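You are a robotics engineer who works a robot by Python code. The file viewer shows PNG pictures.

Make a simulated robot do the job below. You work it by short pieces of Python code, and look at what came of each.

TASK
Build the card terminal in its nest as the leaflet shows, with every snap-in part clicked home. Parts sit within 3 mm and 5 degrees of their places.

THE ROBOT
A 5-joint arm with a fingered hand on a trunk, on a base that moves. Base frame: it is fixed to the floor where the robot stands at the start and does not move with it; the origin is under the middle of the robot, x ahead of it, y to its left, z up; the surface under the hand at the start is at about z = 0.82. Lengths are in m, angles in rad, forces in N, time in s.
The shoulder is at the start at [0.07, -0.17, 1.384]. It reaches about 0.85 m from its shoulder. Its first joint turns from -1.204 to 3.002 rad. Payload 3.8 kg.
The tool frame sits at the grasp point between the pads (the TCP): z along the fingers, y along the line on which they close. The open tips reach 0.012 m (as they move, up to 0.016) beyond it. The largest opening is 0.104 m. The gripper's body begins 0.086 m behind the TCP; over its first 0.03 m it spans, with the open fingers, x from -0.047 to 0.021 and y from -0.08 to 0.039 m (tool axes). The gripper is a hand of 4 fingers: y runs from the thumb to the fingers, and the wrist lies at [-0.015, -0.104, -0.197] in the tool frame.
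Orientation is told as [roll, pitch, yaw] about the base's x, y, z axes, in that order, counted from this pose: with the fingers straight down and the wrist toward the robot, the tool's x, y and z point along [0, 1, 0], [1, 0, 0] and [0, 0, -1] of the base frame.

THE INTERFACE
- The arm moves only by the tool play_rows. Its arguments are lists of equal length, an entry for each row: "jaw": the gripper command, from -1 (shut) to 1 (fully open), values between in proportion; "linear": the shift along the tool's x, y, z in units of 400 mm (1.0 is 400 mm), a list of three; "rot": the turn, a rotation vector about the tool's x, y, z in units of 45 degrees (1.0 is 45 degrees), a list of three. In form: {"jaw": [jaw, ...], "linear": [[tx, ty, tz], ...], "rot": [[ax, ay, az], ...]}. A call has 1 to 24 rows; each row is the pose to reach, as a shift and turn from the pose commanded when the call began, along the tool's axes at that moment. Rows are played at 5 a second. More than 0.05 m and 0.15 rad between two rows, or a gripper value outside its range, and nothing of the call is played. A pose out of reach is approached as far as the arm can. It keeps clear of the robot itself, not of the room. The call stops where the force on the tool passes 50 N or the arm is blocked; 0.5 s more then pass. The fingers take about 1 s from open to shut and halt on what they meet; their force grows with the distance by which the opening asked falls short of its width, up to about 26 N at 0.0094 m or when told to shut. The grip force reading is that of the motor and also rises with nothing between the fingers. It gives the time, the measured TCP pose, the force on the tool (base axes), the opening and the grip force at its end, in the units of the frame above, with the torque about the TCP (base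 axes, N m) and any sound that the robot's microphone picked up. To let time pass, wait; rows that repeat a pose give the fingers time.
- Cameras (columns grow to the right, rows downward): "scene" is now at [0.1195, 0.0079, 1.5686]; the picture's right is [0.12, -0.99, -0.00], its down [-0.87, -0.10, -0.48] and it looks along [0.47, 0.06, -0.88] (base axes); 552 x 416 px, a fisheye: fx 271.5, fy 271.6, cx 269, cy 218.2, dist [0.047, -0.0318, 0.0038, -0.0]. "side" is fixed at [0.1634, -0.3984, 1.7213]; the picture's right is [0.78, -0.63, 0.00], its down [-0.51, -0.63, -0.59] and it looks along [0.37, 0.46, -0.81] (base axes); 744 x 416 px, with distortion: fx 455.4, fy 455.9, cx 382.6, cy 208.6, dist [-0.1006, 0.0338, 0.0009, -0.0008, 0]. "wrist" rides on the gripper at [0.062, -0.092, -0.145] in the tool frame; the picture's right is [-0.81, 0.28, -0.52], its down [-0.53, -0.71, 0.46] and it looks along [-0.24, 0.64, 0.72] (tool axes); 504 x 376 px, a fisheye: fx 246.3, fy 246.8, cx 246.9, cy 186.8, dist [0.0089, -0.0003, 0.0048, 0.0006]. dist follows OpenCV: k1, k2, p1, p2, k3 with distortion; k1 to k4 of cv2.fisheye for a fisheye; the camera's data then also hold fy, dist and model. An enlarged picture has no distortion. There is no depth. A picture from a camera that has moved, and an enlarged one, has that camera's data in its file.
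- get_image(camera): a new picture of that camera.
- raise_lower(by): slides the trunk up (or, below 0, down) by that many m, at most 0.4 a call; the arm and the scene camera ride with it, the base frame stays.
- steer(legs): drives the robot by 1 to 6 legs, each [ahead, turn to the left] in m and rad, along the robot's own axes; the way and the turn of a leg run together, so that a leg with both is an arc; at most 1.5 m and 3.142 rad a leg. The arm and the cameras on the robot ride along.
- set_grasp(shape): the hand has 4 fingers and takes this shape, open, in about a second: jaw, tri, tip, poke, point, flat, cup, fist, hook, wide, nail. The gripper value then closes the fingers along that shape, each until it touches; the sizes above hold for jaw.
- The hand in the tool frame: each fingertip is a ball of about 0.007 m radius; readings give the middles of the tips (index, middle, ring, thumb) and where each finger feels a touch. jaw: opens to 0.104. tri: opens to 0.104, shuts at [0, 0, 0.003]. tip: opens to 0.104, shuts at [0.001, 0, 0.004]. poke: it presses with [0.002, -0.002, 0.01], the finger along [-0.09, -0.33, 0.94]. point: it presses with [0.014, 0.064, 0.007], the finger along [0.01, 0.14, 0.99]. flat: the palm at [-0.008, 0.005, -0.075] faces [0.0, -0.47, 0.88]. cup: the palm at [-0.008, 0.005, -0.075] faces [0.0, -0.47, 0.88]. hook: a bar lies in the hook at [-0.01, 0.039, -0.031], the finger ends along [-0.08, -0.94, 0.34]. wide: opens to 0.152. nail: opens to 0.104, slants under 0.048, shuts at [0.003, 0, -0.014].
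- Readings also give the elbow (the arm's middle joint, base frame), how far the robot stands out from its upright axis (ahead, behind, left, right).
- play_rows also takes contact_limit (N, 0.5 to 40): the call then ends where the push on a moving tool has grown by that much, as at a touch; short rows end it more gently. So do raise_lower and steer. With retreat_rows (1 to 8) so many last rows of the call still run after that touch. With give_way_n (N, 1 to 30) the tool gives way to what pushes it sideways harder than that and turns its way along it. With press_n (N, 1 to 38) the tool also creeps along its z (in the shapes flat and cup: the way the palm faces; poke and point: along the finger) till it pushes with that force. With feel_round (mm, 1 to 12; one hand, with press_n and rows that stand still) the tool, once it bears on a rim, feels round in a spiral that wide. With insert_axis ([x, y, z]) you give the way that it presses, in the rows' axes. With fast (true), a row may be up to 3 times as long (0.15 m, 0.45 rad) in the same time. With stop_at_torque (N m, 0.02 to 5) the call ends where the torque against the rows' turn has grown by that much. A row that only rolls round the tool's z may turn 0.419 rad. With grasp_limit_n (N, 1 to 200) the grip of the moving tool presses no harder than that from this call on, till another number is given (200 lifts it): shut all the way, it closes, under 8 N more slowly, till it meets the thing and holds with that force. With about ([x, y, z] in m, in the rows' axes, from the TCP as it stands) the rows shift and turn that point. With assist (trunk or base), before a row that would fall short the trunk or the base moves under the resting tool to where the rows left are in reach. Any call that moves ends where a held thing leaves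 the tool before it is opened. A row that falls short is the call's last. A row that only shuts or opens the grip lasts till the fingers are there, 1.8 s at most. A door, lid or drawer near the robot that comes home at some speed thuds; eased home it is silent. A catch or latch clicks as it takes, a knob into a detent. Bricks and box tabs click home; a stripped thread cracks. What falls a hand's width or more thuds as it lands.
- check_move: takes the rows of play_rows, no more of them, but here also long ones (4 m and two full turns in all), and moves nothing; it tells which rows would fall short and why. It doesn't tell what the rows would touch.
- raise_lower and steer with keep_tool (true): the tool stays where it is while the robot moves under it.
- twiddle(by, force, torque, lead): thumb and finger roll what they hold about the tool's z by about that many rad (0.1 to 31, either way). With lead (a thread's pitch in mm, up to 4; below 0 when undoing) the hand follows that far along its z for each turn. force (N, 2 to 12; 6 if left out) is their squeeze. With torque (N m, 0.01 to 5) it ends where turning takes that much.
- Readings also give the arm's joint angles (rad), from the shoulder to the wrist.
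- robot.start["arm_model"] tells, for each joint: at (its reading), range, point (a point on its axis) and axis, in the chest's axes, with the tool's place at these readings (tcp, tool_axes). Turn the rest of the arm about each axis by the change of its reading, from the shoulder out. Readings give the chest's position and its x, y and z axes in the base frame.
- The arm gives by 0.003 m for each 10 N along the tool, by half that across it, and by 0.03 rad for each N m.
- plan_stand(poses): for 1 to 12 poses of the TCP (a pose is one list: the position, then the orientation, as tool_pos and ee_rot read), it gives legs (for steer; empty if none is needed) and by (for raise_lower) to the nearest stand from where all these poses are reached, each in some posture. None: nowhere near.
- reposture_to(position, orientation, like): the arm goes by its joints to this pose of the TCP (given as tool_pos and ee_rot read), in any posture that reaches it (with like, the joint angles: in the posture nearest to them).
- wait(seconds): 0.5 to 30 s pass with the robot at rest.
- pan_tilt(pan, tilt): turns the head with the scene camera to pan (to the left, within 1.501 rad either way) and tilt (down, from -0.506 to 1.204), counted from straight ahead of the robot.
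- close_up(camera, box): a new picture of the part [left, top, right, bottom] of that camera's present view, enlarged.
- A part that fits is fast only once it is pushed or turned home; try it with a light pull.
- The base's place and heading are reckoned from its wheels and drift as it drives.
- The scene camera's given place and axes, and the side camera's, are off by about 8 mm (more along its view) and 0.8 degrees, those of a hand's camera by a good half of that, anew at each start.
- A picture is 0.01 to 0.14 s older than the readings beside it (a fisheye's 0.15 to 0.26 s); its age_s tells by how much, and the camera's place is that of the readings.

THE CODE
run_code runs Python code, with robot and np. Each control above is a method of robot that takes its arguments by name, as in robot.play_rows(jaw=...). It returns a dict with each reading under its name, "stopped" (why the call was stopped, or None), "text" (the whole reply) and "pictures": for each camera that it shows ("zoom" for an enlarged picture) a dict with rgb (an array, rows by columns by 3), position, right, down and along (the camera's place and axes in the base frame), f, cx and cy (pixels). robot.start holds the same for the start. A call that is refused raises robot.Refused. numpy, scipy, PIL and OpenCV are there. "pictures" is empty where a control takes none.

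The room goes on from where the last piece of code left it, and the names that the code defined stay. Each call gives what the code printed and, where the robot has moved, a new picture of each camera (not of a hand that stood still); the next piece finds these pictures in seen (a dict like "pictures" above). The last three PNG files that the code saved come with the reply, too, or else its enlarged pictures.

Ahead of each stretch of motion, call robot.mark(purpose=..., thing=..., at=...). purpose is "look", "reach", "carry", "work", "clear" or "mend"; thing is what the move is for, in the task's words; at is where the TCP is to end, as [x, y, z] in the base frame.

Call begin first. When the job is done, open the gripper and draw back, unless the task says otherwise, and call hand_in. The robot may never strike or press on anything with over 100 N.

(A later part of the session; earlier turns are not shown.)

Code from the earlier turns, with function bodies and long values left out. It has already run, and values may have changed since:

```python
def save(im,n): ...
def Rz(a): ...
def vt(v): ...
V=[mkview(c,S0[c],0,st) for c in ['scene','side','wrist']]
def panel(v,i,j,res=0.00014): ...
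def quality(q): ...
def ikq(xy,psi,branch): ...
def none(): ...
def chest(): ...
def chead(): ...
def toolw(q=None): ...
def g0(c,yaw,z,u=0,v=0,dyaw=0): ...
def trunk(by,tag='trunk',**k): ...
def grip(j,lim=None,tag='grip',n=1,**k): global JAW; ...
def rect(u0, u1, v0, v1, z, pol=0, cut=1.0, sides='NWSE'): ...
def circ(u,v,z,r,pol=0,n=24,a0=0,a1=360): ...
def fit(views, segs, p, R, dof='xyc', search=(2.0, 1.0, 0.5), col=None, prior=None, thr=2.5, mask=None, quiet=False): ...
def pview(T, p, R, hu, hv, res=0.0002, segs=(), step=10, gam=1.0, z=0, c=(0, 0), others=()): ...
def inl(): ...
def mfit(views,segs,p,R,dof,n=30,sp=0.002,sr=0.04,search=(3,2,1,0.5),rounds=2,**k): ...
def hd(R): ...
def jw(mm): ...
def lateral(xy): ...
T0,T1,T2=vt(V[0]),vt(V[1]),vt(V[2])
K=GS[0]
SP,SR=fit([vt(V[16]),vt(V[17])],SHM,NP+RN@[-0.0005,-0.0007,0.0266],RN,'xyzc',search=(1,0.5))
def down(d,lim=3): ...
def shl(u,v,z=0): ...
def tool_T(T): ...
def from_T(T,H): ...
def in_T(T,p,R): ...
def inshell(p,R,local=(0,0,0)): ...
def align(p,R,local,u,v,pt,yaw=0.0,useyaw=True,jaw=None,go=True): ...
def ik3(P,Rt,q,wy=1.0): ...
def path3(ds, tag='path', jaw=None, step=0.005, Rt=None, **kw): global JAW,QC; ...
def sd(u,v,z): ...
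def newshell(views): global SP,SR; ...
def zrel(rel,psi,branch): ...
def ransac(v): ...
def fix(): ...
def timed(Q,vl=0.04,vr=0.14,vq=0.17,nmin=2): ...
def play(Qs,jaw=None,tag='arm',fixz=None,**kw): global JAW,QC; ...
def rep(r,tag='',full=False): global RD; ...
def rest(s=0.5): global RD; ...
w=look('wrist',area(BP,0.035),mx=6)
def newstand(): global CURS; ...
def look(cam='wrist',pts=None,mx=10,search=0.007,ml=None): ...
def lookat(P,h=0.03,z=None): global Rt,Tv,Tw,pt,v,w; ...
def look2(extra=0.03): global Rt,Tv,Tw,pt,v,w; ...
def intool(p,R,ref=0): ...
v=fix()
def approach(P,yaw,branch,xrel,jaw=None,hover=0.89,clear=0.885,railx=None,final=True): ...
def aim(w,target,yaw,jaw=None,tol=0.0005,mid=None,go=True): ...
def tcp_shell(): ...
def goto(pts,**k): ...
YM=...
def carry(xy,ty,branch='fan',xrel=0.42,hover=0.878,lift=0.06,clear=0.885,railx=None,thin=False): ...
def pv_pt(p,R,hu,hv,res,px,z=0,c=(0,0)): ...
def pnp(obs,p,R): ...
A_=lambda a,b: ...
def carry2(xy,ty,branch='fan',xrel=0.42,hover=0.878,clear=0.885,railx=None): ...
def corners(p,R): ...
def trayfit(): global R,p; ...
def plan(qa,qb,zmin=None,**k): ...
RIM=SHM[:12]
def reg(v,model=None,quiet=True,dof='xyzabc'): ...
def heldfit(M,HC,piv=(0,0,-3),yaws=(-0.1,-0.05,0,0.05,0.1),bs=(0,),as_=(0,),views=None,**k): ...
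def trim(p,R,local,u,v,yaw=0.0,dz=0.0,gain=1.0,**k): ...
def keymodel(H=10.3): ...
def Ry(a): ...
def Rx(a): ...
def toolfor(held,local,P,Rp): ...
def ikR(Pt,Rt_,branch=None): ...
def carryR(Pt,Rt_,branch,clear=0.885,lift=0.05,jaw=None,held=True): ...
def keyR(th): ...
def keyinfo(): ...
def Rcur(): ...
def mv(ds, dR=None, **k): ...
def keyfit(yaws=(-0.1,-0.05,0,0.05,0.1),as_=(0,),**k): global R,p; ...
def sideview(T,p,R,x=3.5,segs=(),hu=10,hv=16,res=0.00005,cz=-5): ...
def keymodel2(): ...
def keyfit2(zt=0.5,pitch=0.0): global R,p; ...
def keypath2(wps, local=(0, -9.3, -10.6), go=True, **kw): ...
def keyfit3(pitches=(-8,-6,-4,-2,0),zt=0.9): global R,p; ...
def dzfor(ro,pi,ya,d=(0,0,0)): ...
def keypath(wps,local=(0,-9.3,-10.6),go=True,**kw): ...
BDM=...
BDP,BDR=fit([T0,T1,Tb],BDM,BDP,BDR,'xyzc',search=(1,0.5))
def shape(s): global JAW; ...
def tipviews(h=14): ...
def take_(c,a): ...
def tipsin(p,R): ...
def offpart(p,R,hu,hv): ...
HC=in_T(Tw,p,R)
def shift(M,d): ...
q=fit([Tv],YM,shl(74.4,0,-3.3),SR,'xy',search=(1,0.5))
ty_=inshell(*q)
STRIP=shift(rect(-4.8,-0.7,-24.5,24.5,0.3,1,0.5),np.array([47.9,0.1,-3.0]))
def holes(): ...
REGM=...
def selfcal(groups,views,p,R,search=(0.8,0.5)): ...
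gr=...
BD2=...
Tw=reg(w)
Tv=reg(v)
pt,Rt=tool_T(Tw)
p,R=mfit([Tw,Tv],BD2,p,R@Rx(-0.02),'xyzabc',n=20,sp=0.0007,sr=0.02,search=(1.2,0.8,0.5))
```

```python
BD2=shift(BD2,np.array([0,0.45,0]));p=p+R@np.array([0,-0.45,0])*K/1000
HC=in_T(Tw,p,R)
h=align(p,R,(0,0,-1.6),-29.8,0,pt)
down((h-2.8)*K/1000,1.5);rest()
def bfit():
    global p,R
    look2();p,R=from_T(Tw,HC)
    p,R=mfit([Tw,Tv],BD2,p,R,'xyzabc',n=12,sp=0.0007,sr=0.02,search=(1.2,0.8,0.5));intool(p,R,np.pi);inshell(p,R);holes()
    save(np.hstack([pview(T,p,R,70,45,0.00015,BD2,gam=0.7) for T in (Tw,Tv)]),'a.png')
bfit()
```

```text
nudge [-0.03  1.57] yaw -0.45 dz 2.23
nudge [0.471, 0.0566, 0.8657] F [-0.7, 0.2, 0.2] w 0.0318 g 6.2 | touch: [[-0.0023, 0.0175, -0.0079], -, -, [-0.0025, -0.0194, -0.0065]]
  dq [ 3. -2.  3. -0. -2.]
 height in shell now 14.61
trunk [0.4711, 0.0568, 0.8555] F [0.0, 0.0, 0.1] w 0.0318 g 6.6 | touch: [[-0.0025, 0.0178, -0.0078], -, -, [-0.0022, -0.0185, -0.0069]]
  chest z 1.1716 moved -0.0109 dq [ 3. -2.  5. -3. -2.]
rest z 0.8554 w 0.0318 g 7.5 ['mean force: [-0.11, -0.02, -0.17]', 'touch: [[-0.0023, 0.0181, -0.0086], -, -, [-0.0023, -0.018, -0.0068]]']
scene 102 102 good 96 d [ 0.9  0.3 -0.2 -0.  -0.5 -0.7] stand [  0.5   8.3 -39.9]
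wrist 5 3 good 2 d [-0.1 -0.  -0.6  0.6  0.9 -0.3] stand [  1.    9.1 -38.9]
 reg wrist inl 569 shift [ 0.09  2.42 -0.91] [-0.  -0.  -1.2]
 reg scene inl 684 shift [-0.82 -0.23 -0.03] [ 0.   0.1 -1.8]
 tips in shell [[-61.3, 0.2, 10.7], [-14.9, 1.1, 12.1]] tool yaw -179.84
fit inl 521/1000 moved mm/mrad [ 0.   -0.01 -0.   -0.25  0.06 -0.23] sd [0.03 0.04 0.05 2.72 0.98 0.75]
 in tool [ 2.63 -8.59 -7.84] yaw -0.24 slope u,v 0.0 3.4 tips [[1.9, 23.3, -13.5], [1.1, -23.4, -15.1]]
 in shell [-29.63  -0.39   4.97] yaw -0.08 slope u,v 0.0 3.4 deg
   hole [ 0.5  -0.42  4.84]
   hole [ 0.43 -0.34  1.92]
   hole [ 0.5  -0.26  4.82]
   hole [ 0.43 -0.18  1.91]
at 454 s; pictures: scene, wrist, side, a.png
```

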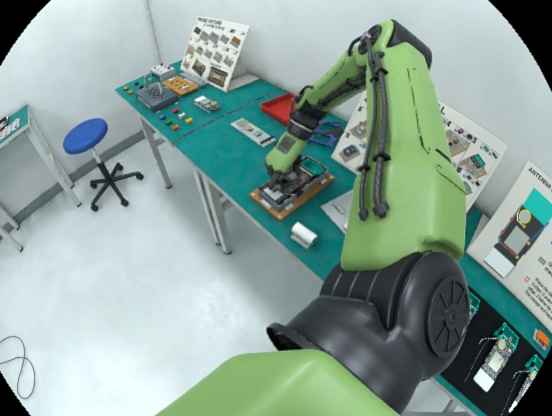

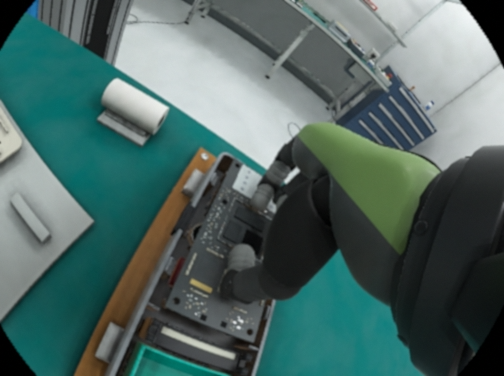

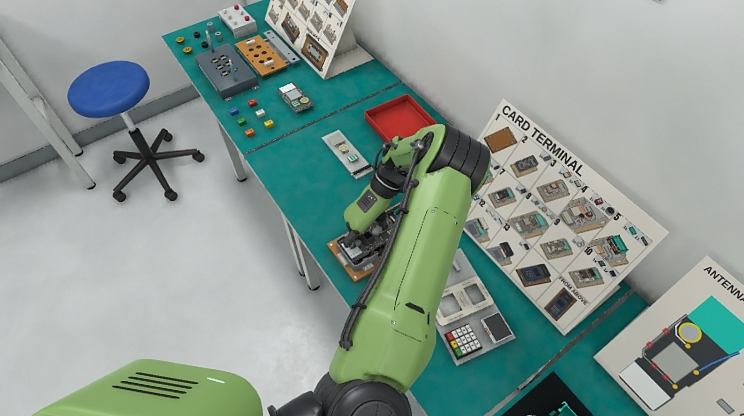

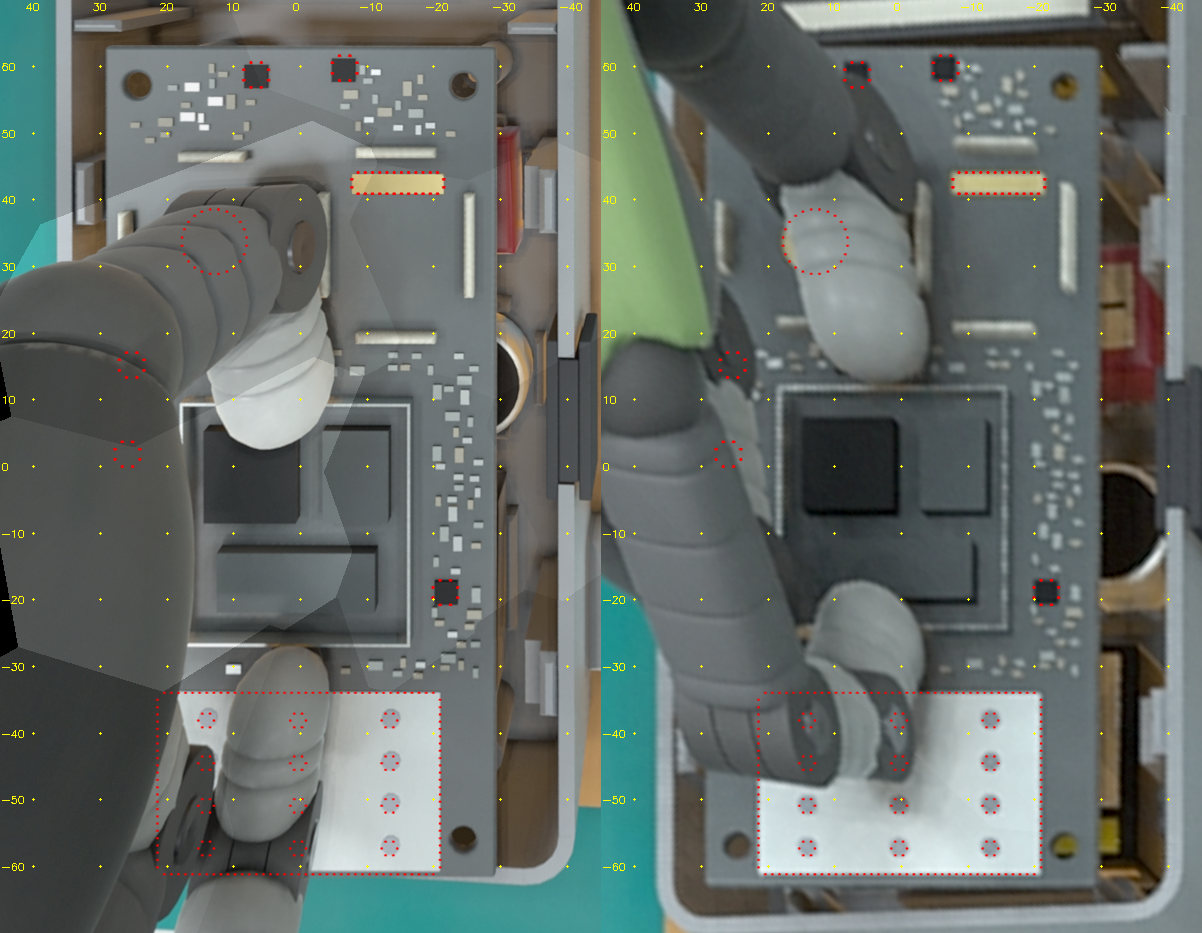

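```python
HC=in_T(Tw,p,R)
down(0.0165,2.5);rest();bfit()
```

```text
trunk [0.4721, 0.0571, 0.8398] F [-0.3, -0.3, 1.6] w 0.0315 g 7.1 | touch: [[-0.0013, 0.0179, -0.0073], -, -, [-0.0022, -0.019, -0.0068]] | stopped: contact
  chest z 1.1548 moved -0.0168 dq [ 6. -2.  1.  7. -1.]
rest z 0.8397 w 0.0315 g 7.0 ['mean force: [-0.26, -0.03, 1.52]', 'touch: [[-0.0001, 0.0175, -0.0076], -, -, [-0.0019, -0.0189, -0.007]]']
scene 108 106 good 98 d [ 0.5  0.3 -0.2 -0.  -0.8 -1.2] stand [  0.5   8.5 -40.4]
wrist 3 1 good 1 d [ 0.2 -0.   0.1 -0.2 -0.4  0.2] stand [  0.1   8.2 -40.5]
 reg wrist inl 596 shift [-2.43  0.61  0.28] [ 0.1 -0.1 -2.6]
 reg scene inl 780 shift [-1.   -0.45  0.01] [ 0.1  0.  -2.1]
 tips in shell [[-61.3, 0.4, -3.4], [-14.9, 1.3, -2.1]] tool yaw -179.86
fit inl 533/1000 moved mm/mrad [-0.   -0.01 -0.   -0.11  0.04  0.04] sd [0.03 0.04 0.05 2.7  0.93 0.85]
 in tool [ 2.75 -8.51 -8.07] yaw -0.07 slope u,v -0.1 -0.2 tips [[1.9, 23.3, -13.5], [1.1, -23.4, -15.1]]
 in shell [-29.75  -0.34  -9.01] yaw 0.08 slope u,v -0.1 -0.1 deg
   hole [  0.32  -0.27 -10.72]
   hole [  0.38  -0.27 -10.63]
   hole [  0.32  -0.42 -10.58]
   hole [  0.38  -0.42 -10.49]
at 456 s; pictures: scene, wrist, side, a.png
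```

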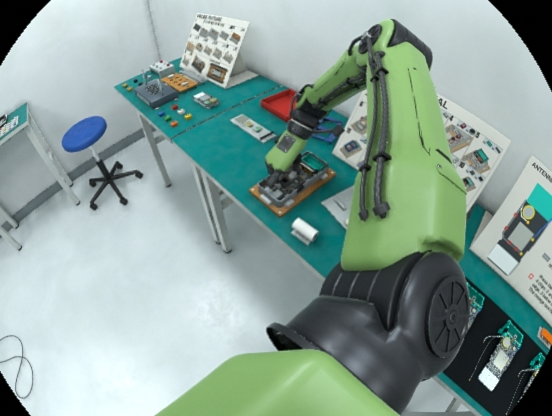

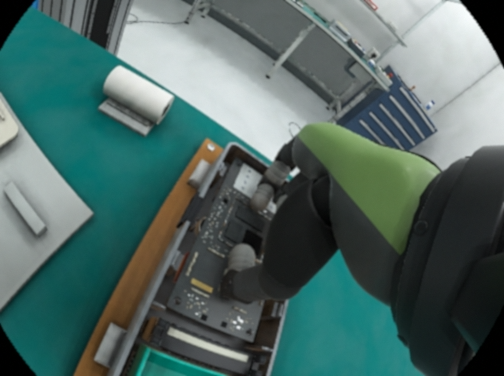

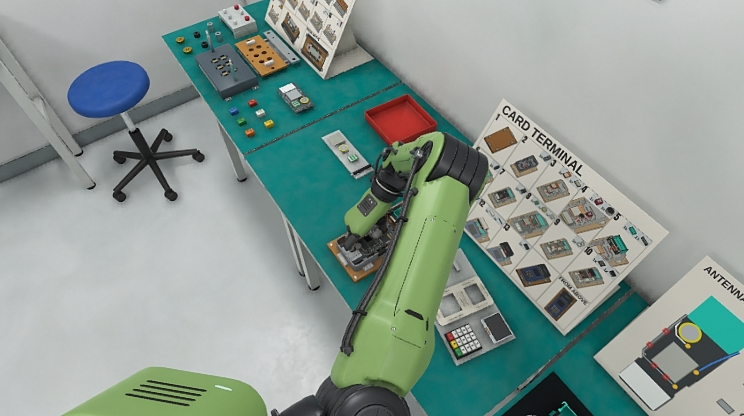

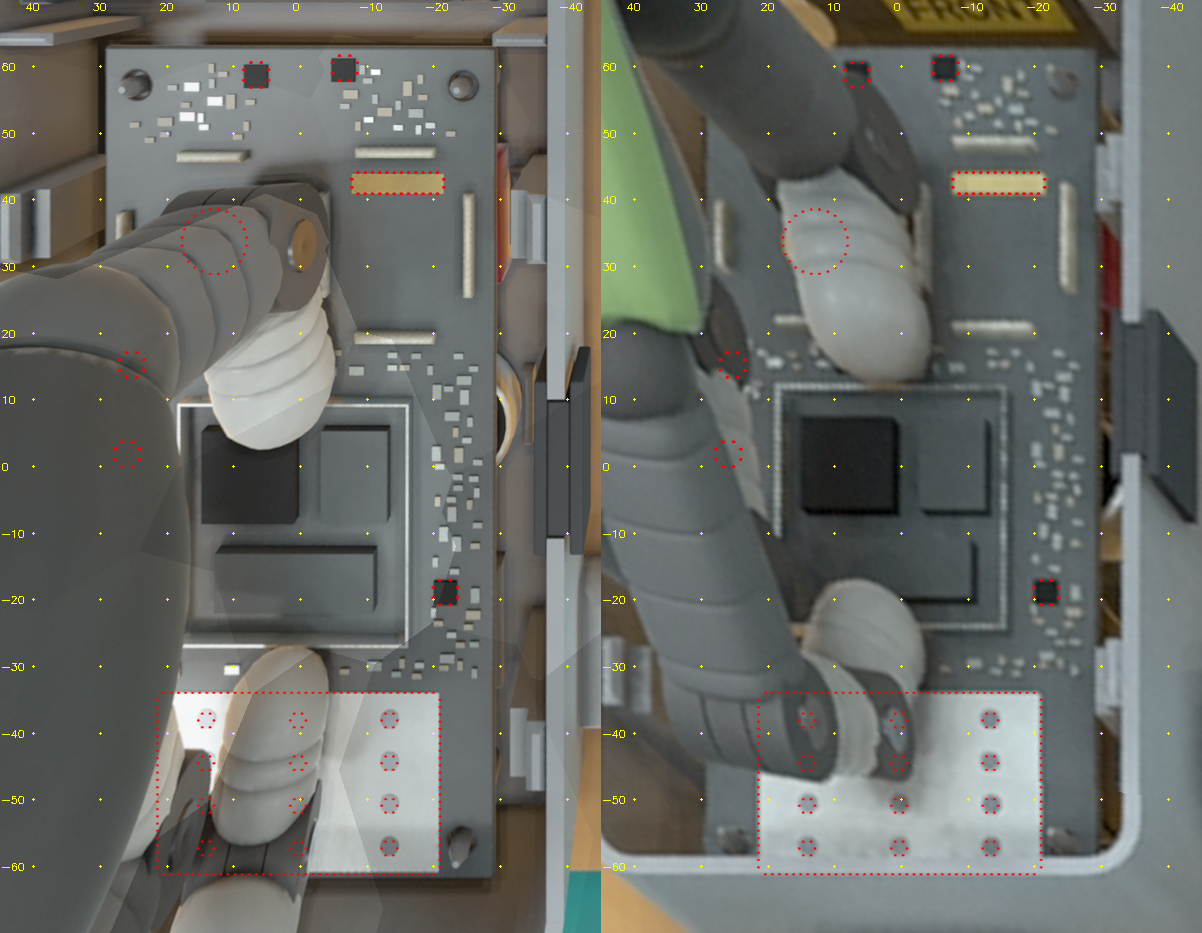

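```python
robot.mark(purpose='work',thing='main board',at=(toolw()[0]-[0,0,0.001]).tolist())
r=down(0.009,14);none()
```

```text
trunk [0.4721, 0.0587, 0.8395] F [0.7, -0.9, 5.1] w 0.0324 g 6.8 | touch: [[0.0006, 0.0179, -0.0081], -, -, [-0.001, -0.0194, -0.0084]] | stopped: contact
  chest z 1.1507 moved -0.0041 dq [ 4.  5. -7.  5.  6.]
at 457 s; pictures: scene, wrist, side
```

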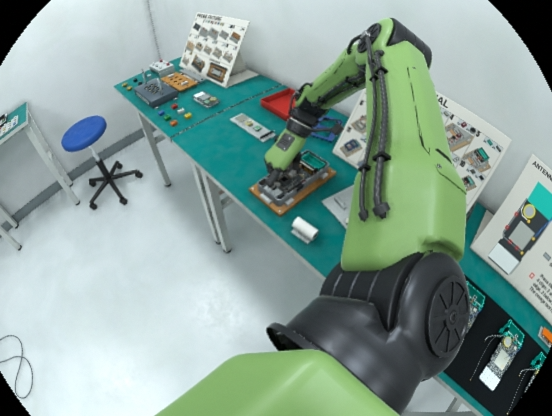

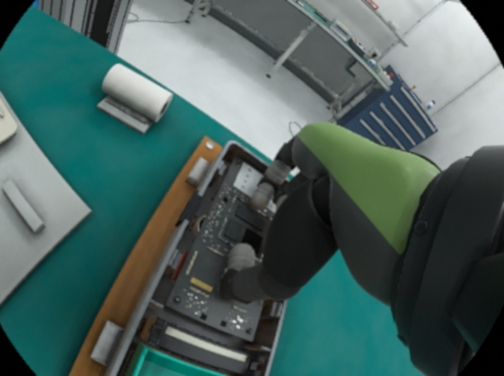

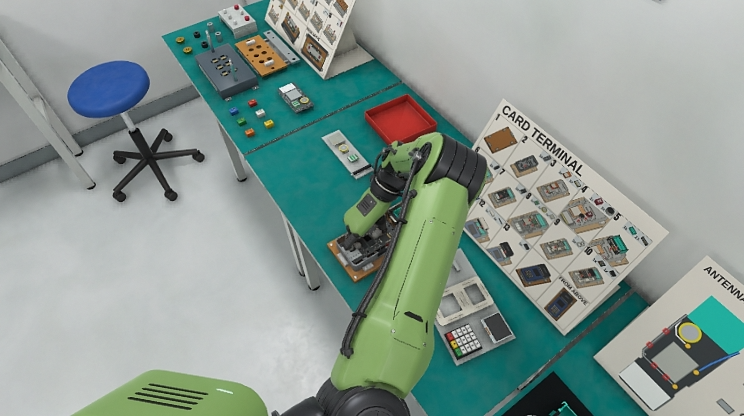

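```python
trunk(-0.006);rest();none()
```

```text
trunk [0.4716, 0.0601, 0.8389] F [3.1, -6.4, 20.3] w 0.0342 g 7.1 | touch: [[0.001, 0.0186, -0.0086], -, -, [-0.0022, -0.0229, -0.0079]]
  chest z 1.1432 moved -0.0075 dq [ 5.  5. -5. 11.  7.]
rest z 0.8387 w 0.0339 g 6.9 ['mean force: [3.13, -7.75, 21.02]', 'touch: [[0.0016, 0.0183, -0.0089], -, -, [-0.0009, -0.0233, -0.0084]]']
at 459 s; pictures: scene, wrist, side
```

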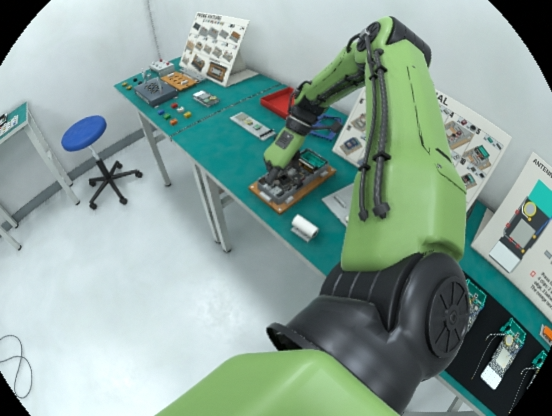

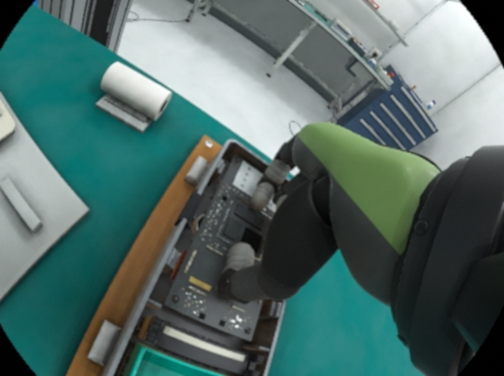

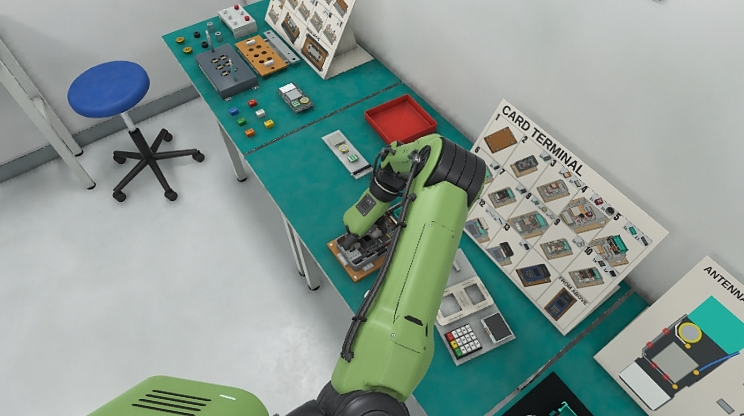

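```python
robot.mark(purpose='clear',thing='main board',at=(toolw()[0]+[0,0,0.04]).tolist())
grip(jw(40),n=2);rest();bfit()
```

```text
grip [0.4702, 0.0622, 0.84] F [-0.5, 0.0, 6.2] w 0.0409 g 0.0 | mean force: [0.13, -2.59, 4.69] | touch: [[0.0048, 0.0237, -0.0066], -, -, [0.0007, -0.0276, -0.0079]]
  tips [[1.7, 25.7, -15.1], [-8.7, -2.0, -58.8], [-25.1, -5.3, -65.5], [3.6, -28.9, -15.0]]
rest z 0.8402 w 0.041 g 0.1 ['mean force: [-0.56, -0.62, 5.99]', 'touch: [[0.0065, 0.0231, -0.0071], -, -, [-0.0004, -0.0263, -0.0083]]']
scene 108 106 good 101 d [ 0.9  0.4 -0.3 -0.  -0.8 -1.1] stand [  0.4   8.3 -40. ]
wrist 1 1 good 1 d [ 0.2  0.3  0.1  0.5 -0.3  0. ] stand [ -0.1   8.5 -39.5]
 reg wrist inl 573 shift [-0.05  0.92 -0.78] [ 0.  -0.  -1.8]
 reg scene inl 742 shift [-0.23  0.23 -0.02] [ 0.   0.1 -2. ]
 tips in shell [[-66.5, 5.9, -3.1], [-11.0, 4.8, -2.4]] tool yaw -179.74
fit inl 252/1000 moved mm/mrad [-0.01  0.   -0.01  0.12  0.18  0.04] sd [0.04 0.08 0.07 4.3  1.4  1.79]
 in tool [ 3.42 -9.79 -8.52] yaw -0.54 slope u,v -0.0 1.3 tips [[2.2, 27.0, -14.2], [3.6, -28.9, -15.0]]
 in shell [-30.     4.91  -8.76] yaw -0.28 slope u,v -0.0 1.4 deg
   hole [ 0.22  4.66 -9.79]
   hole [ -0.02   4.68 -10.99]
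   hole [ 0.22  5.22 -9.72]
   hole [ -0.02   5.23 -10.92]
at 462 s; pictures: scene, wrist, side, a.png
```

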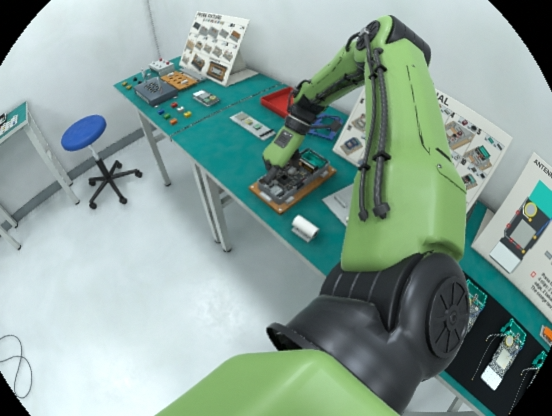

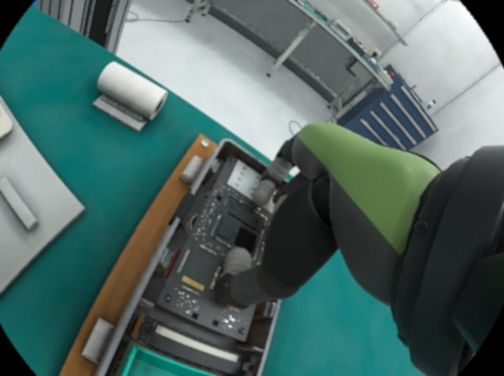

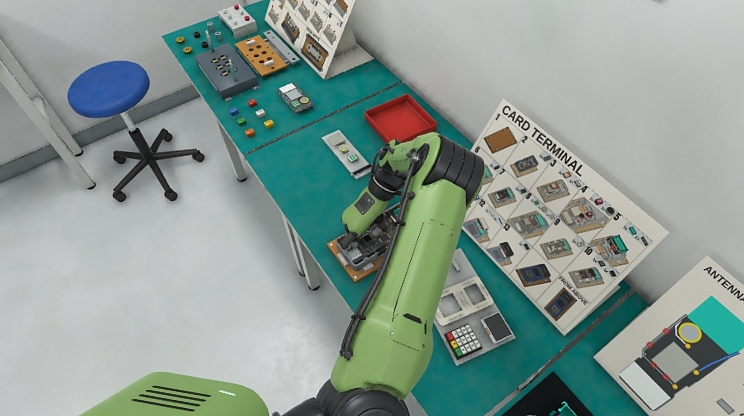

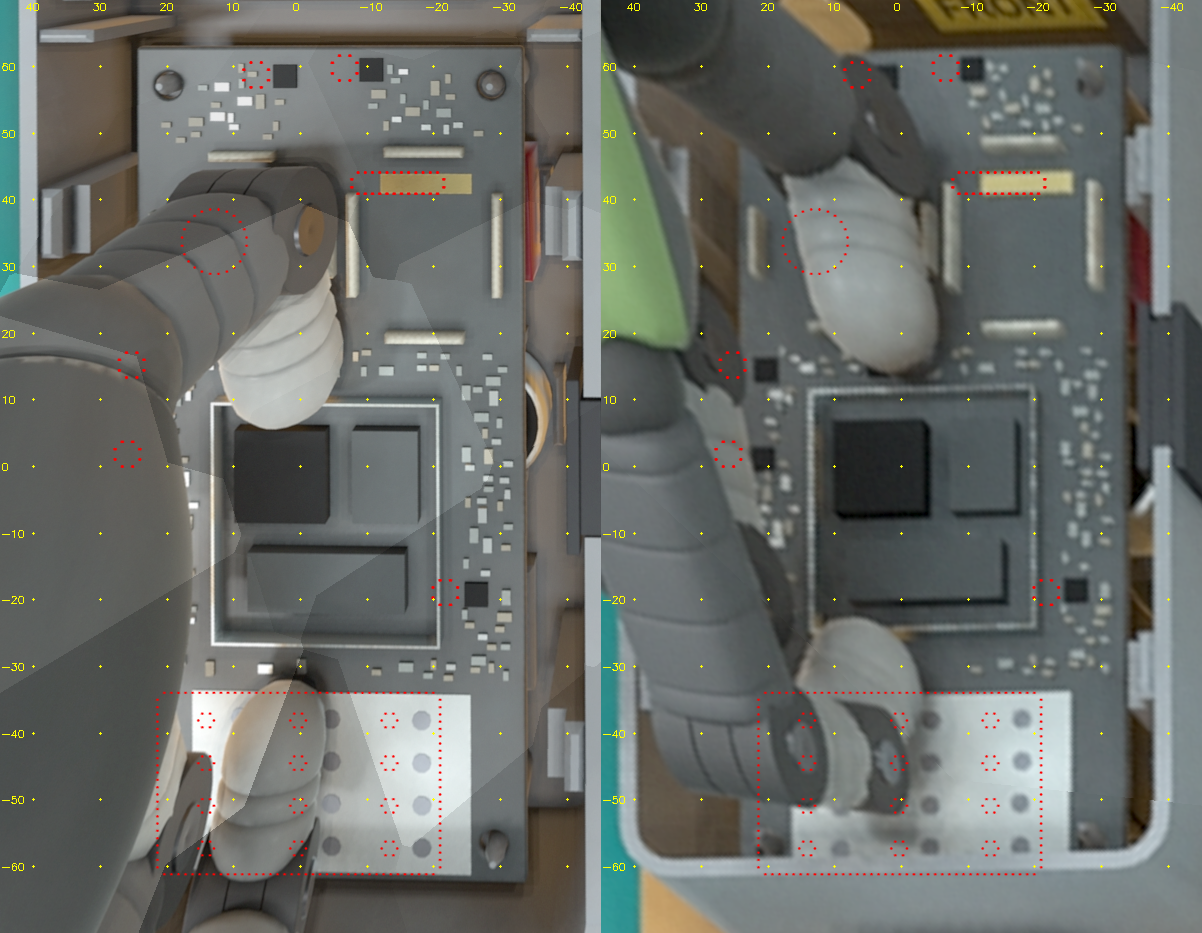

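```python
robot.mark(purpose='work',thing='main board',at=(toolw()[0]-[0,0,0.001]).tolist())
r=down(0.016,28);rest();look2()
p,R=mfit([Tw,Tv],BD2,shl(-30,0,-9),SR.copy(),'xyzabc',n=12,sp=0.0007,sr=0.01,search=(1.2,0.8,0.5));inshell(p,R);holes()
save(np.hstack([pview(T,p,R,70,45,0.00015,BD2,gam=0.7) for T in (Tw,Tv)]),'a.png')
```

```text
trunk [0.4714, 0.0693, 0.8388] F [1.3, -3.7, 9.7] w 0.0407 g 0.1 | touch: [[0.0046, 0.0221, -0.0073], -, -, [0.0043, -0.0299, -0.0079]] | stopped: contact
  chest z 1.1337 moved -0.0103 dq [ 23.  26. -19.  30.  33.]
rest z 0.8388 w 0.0413 g 0.2 ['mean force: [-0.54, -4.94, 9.95]', 'touch: [[0.0064, 0.0232, -0.0072], -, -, [0.0042, -0.0304, -0.0085]]']
scene 110 108 good 98 d [ 0.5  0.  -0.  -0.  -1.  -1.3] stand [  0.8   8.4 -40. ]
wrist 3 2 good 2 d [-0.2 -0.  -0.2  0.   0.7 -0.2] stand [  1.5   8.7 -39.9]
 reg wrist inl 309 shift [ 1.77 -0.95 -0.99] [-0.  -0.  -0.4]
 reg scene inl 728 shift [ 0.1   0.7  -0.02] [ 0.   0.1 -1.5]
 tips in shell [[-66.8, 15.6, -3.3], [-12.1, 10.0, -1.9]] tool yaw 179.92
fit inl 431/1000 moved mm/mrad [-0.    0.   -0.   -0.01 -0.01  0.03] sd [0.03 0.05 0.04 2.06 0.94 1.01]
 in shell [-30.06   0.32  -9.06] yaw 0.09 slope u,v -0.1 0.1 deg
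   hole [  0.     0.41 -10.68]
   hole [  0.08   0.41 -10.77]
   hole [  0.     0.23 -10.55]
   hole [  0.08   0.23 -10.64]
at 465 s; pictures: scene, wrist, side, a.png
```

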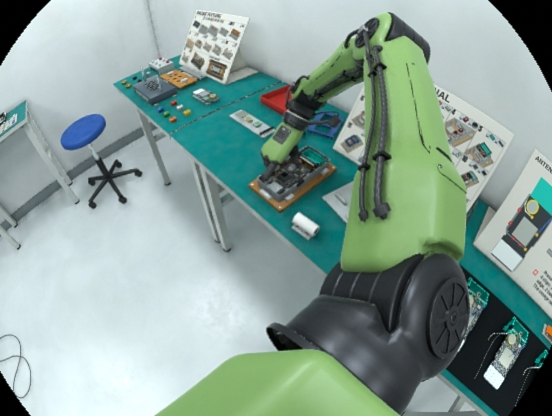

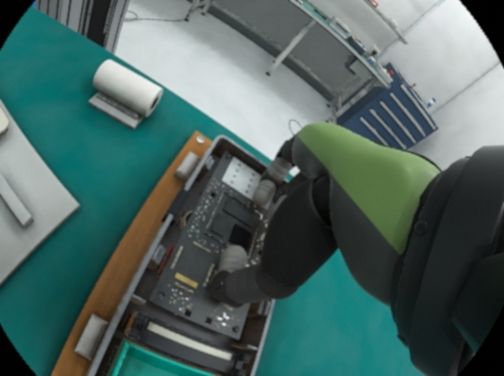

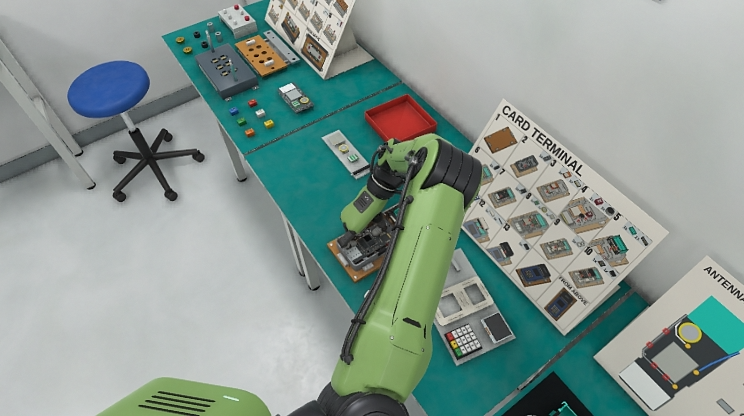

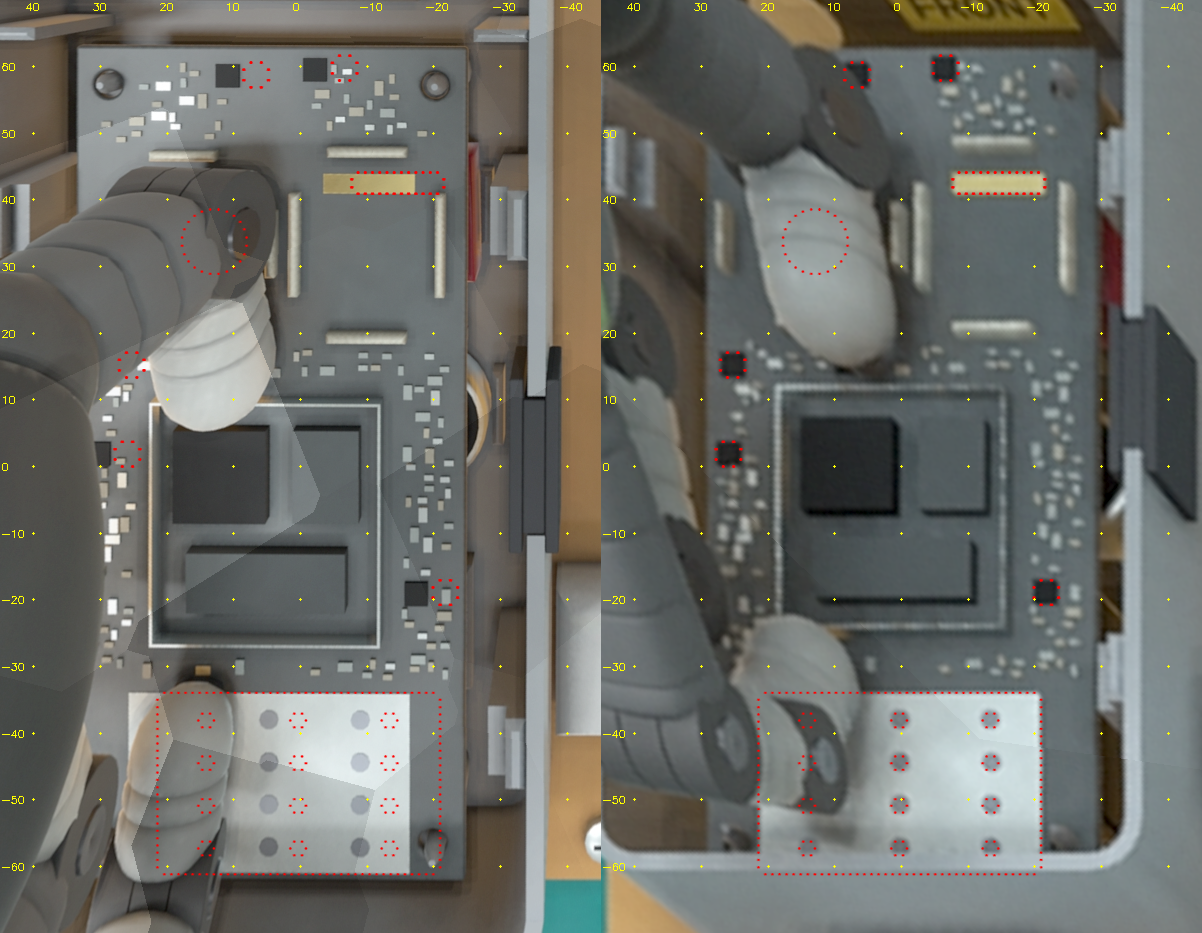

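```python
BP0,BR0=shl(-30.06,0.32,-9.05),SR.copy()
PLP,y_=g0((0.603,0.305),-3,0.8395);PLR=Rz(y_)
save(np.hstack([pview(T,PLP,PLR,30,115,0.00015,gam=0.8) for T in (T0,)]+[]),'a.png')
save(np.hstack([pview(T,PLP,PLR,30,115,0.00015,gam=0.8) for T in (T1,)]+[]),'b.png')
save(np.hstack([panel(V[0],1,2,0.0001),panel(V[0],2,3,0.0001)]),'c.png')
RAP=g0((0.603,0.305),-3,0.8395,2,-31)[0];print(RAP,PLP,chest()[0],np.degrees(chead()),lateral(RAP[:2]))
for lat in (-0.50,-0.52,-0.535,-0.55):
    for xr in (0.36,0.38,0.40,0.42):
        q=ikq((xr,lat),np.radians(90),'fan');print(lat,xr,None if q is None else (np.round(q,2),np.round(quality(q)[1],1)))
```

```text
[0.6074 0.2755 0.8368] [0.607  0.3068 0.8367] [ 0.0377 -0.3588  1.134 ] 86.8472144690608 -0.5340186352050541
-0.5 0.36 (array([-1.18,  2.04,  1.13,  1.18,  0.6 ]), array([ 1. , -0.6]))
-0.5 0.38 (array([-1.15,  2.07,  1.1 ,  1.23,  0.64]), array([ 1.2, -0.7]))
-0.5 0.4 (array([-1.11,  2.1 ,  1.06,  1.29,  0.69]), array([ 1.5, -0.8]))
-0.5 0.42 (array([-1.07,  2.14,  1.01,  1.36,  0.74]), array([ 1.9, -0.9]))
-0.52 0.36 (array([-1.19,  2.03,  1.04,  1.26,  0.59]), array([ 1.1, -0.8]))
-0.52 0.38 (array([-1.16,  2.06,  1.01,  1.32,  0.63]), array([ 1.3, -0.9]))
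-0.52 0.4 (array([-1.12,  2.1 ,  0.96,  1.38,  0.68]), array([ 1.6, -1. ]))
-0.52 0.42 (array([-1.07,  2.14,  0.9 ,  1.47,  0.74]), array([ 2.2, -1.3]))
-0.535 0.36 (array([-1.19,  2.03,  0.97,  1.33,  0.58]), array([ 1.2, -0.9]))
-0.535 0.38 (array([-1.16,  2.06,  0.93,  1.39,  0.63]), array([ 1.4, -1.1]))
-0.535 0.4 (array([-1.12,  2.1 ,  0.88,  1.46,  0.68]), array([ 1.8, -1.3]))
-0.535 0.42 (array([-1.07,  2.14,  0.8 ,  1.56,  0.74]), array([ 2.6, -1.9]))
-0.55 0.36 (array([-1.19,  2.02,  0.9 ,  1.41,  0.58]), array([ 1.3, -1.1]))
-0.55 0.38 (array([-1.16,  2.06,  0.85,  1.47,  0.63]), array([ 1.6, -1.4]))
-0.55 0.4 (array([-1.12,  2.1 ,  0.78,  1.56,  0.68]), array([ 2.2, -1.8]))
-0.55 0.42 (array([-1.06,  2.15,  0.68,  1.69,  0.75]), array([ 3.9, -3.2]))
at 465 s; pictures: a.png, b.png, c.png
```

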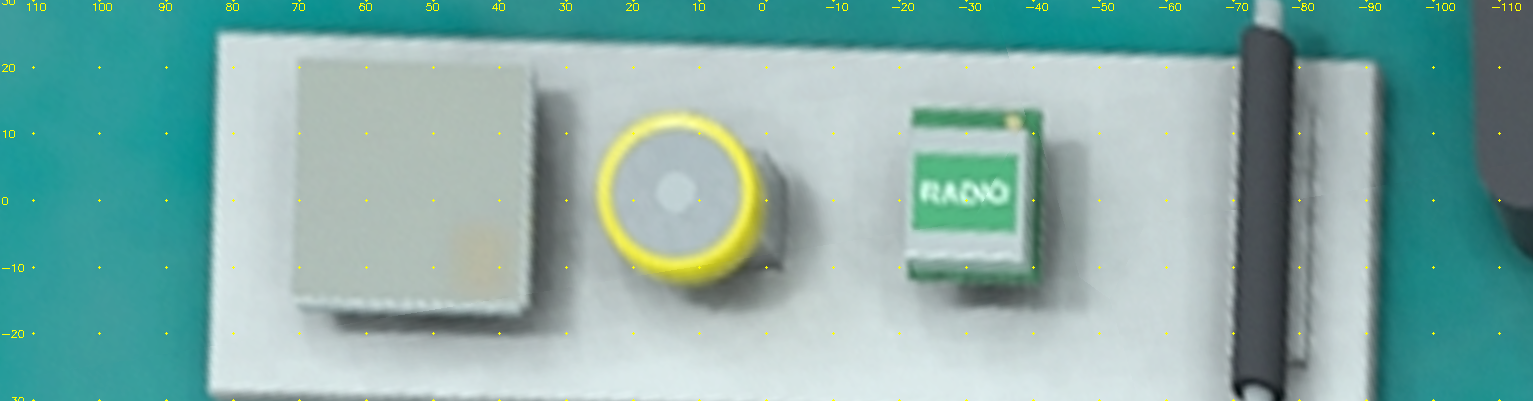

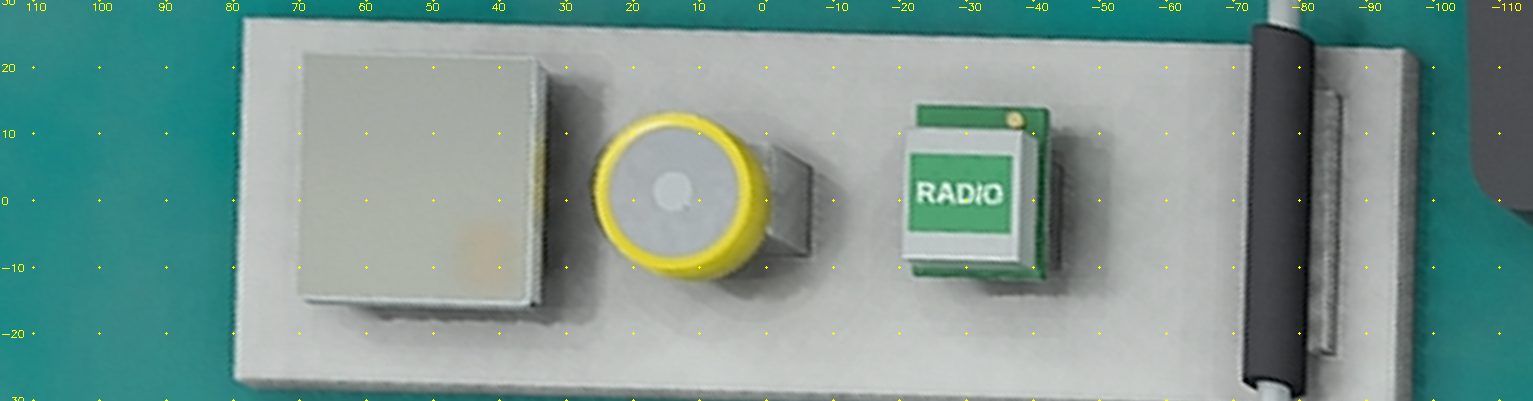

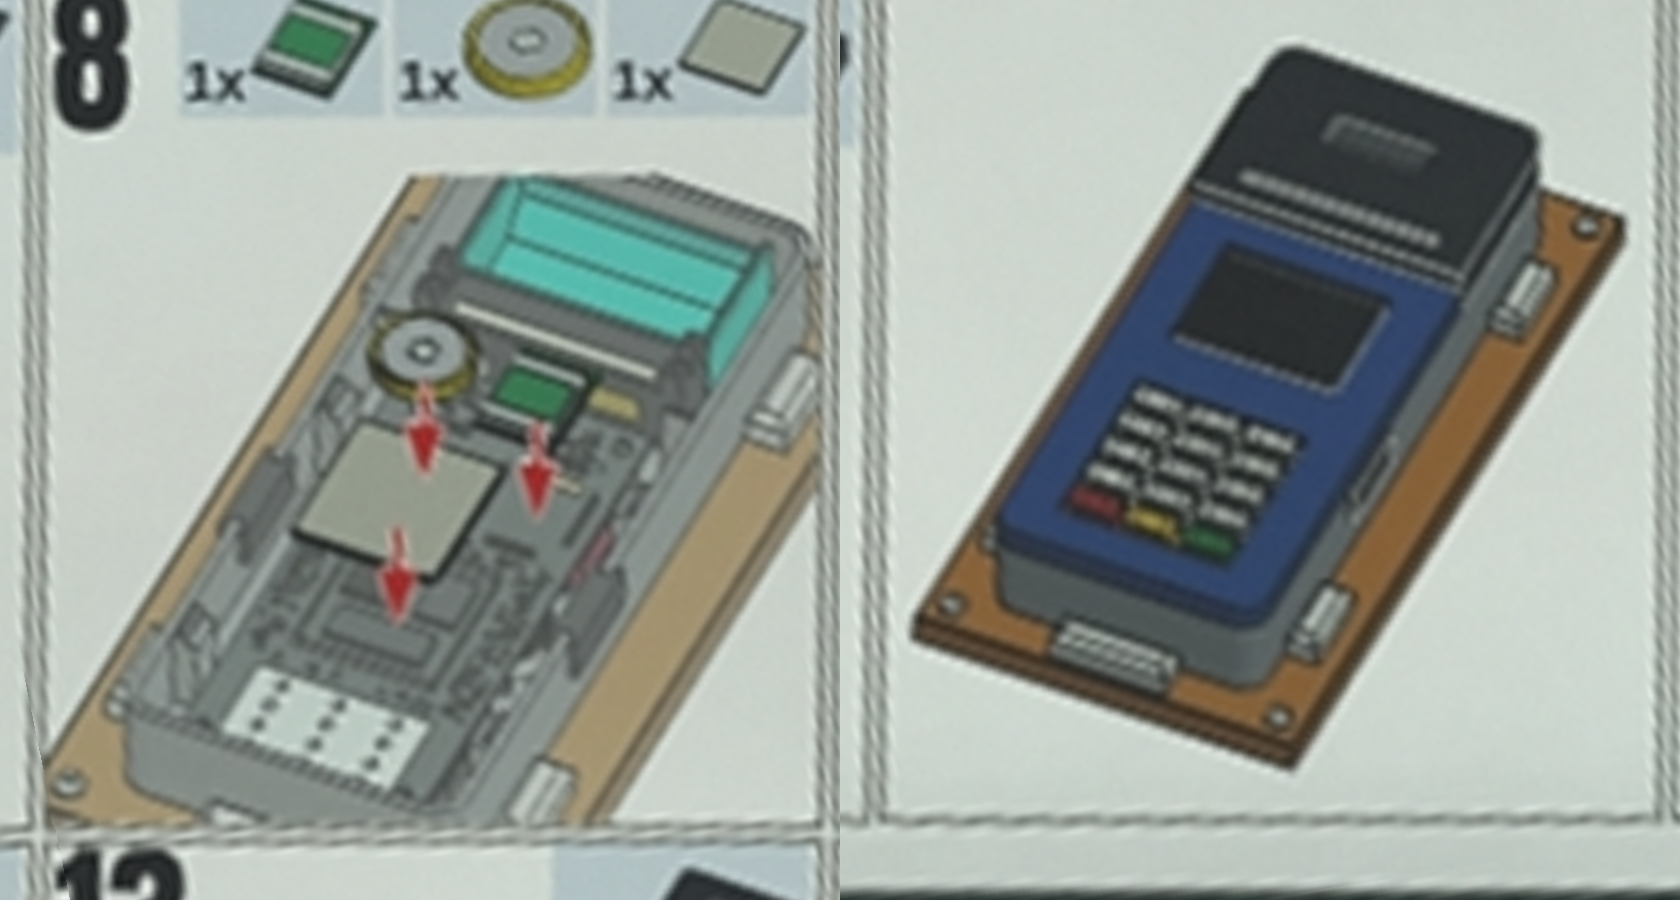

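```python
RAM=rect(-9.8,9.8,-8.7,8.7,0,1,0.5,'NWS')+rect(-5.8,5.8,-7.7,7.7,0.05,-1,0.5)
RAP=PLP+PLR@np.array([1.1,-30.5,1.5])/1000
RAP,RAR=mfit([T0,T1],RAM,RAP,PLR,'xyzc',n=15,sp=0.0007,sr=0.02,search=(1,0.5));print(RAP,np.degrees(hd(RAR)))
RAB=rect(-12.9,12.9,-10,10,0,-1,0.5,'NES')
q=mfit([T0,T1],RAB,RAP-[0,0,0.0035],RAR,'xyz',n=15,sp=0.0007,search=(1,0.5));print(RAR.T@(q[0]-RAP)*1000)
COM=circ(0,0,0,9.8,0,24)+circ(0,0,0,11.5,0,12,-20,150)+circ(0,0,0,3,1,10)
COP,_=mfit([T0,T1],COM,PLP+PLR@np.array([1.3,13.5,1.0])/1000,PLR,'xyz',n=15,sp=0.0007,search=(1,0.5));print(COP)
SDM=rect(-18.3,18.3,-17.4,17.4,0,0,0.7)
SDP,SDR=mfit([T0,T1],SDM,PLP+PLR@np.array([3.4,52.5,-0.5])/1000,PLR@Rz(-0.02),'xyzc',n=15,sp=0.0007,sr=0.02,search=(1,0.5));print(SDP,np.degrees(hd(SDR)))
save(np.vstack([np.hstack([pview(T,P_,R_,24,24,0.0001,M_,step=5) for P_,R_,M_ in ((RAP,RAR,RAM+shift(RAB,np.array([0,0,-3.5]))),(COP,PLR,COM),(SDP,SDR,SDM))]) for T in (T0,T1)]),'a.png')
robot.mark(purpose='reach',thing='radio module',at=[RAP[0],RAP[1],0.828])
approach(RAP[:2],hd(RAR)+np.pi,'fan',0.41,jaw=jw(22),hover=0.85,clear=0.875)
lookat(RAP,0.03)
p,R=fit([Tw,Tv],RAM,RAP,RAR,'xyzc',search=(1.5,1,0.5));intool(p,R,np.pi);tipsin(p,R);print(p)
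RAM2=RAM+shift(rect(-12.9,12.9,-10,10,0,-1,0.5),np.array([0,0,-3.5]))
save(np.hstack([pview(T,p,R,24,24,0.00008,RAM2,step=5) for T in (Tw,Tv)]),'b.png')
```

```text
fit inl 167/196 moved mm/mrad [-0.01 -0.02  0.02  0.    0.   -0.26] sd [0.15 0.19 0.29 9.06]
[0.6057 0.2762 0.8383] -4.229383613721569
fit inl 83/124 moved mm/mrad [-0.09 -0.07  0.2   0.    0.    0.  ] sd [0.19 0.23 0.39]
[ 1.6479 -0.2611 -2.8226]
fit inl 104/164 moved mm/mrad [-0.03 -0.02  0.04  0.    0.    0.  ] sd [0.23 0.26 0.37]
[0.608  0.3198 0.8382]
fit inl 125/272 moved mm/mrad [ 0.03  0.03 -0.    0.    0.   -4.66] sd [0.16 0.24 0.31 4.65]
[0.6129 0.3596 0.8367] -4.587086597141298
trunk [0.4721, 0.0689, 0.88] F [-0.7, 0.4, 0.5] w 0.0418 g 0.0 
  chest z 1.1774 moved 0.0434 dq [ -6.  -5.   2.  -3. -11.]
drive 0.253 turn 0.000 lat 0.003
steer [0.4752, 0.32, 0.8794] F [-0.6, 0.4, 0.2] w 0.0418 g 0.0 
  odo [0.0547, -0.1133, 1.553] chest [0.0546, -0.1121, 1.177] q [-0.976, 2.213, 0.0, 1.332, 0.0, 1.087, 0.843]
rest z 0.8797 w 0.0418 g 0.1 ['mean force: [-0.17, 0.0, 0.03]']
fix 177 166 184 good 172 stand [  1.4   1.1 -43.6] chest [ 0.0511 -0.1133  1.1775] heading 86.7
6 rows; min [ 0.4204 -0.5315 -0.2917] max [ 0.44   -0.4228 -0.2461] tilt 0.0
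goal rel [ 0.4204 -0.5315] psi 89.0 [-1.0635  2.1329  0.8341  1.5281  0.7517] z 0.931 zmin 0.886 slope [ 2.4819 -1.6887]
arm [0.5926, 0.3003, 0.93] F [-0.5, 0.3, 0.0] w 0.0232 g 0.1 
  dq [-4. -5. -5.  8. -8.] chest z 1.1775
trunk [0.5919, 0.3005, 0.849] F [-0.1, -0.1, -0.1] w 0.0232 g 0.0 
  chest z 1.0987 moved -0.0788 dq [-4. -4. -0.  1. -7.]
rest z 0.8484 w 0.0232 g 0.1 ['mean force: [-0.13, 0.15, 0.02]']
scene 187 196 good 186 d [ 0.2 -0.2  0.1 -0.  -1.2 -1.7] stand [  1.4   0.9 -43.7]
wrist 0 0 good 0 d [0. 0. 0. 0. 0. 0.] stand [  1.4   0.9 -43.7]
fit inl 74/196 moved mm/mrad [-0.7  -0.3   0.71  0.    0.   -4.6 ] sd [ 0.07  0.13  0.07 13.97]
 in tool [-1.53  1.77 10.46] yaw -0.54 slope u,v 0.0 0.0 tips [[3.5, 19.2, -13.9], [1.8, -18.9, -14.8]]
 tips in part [[-17.2, -5.1, 24.2], [20.5, -3.1, 25.0]]
[0.605 0.276 0.839]
at 472 s; pictures: scene, wrist, side, a.png, b.png
```

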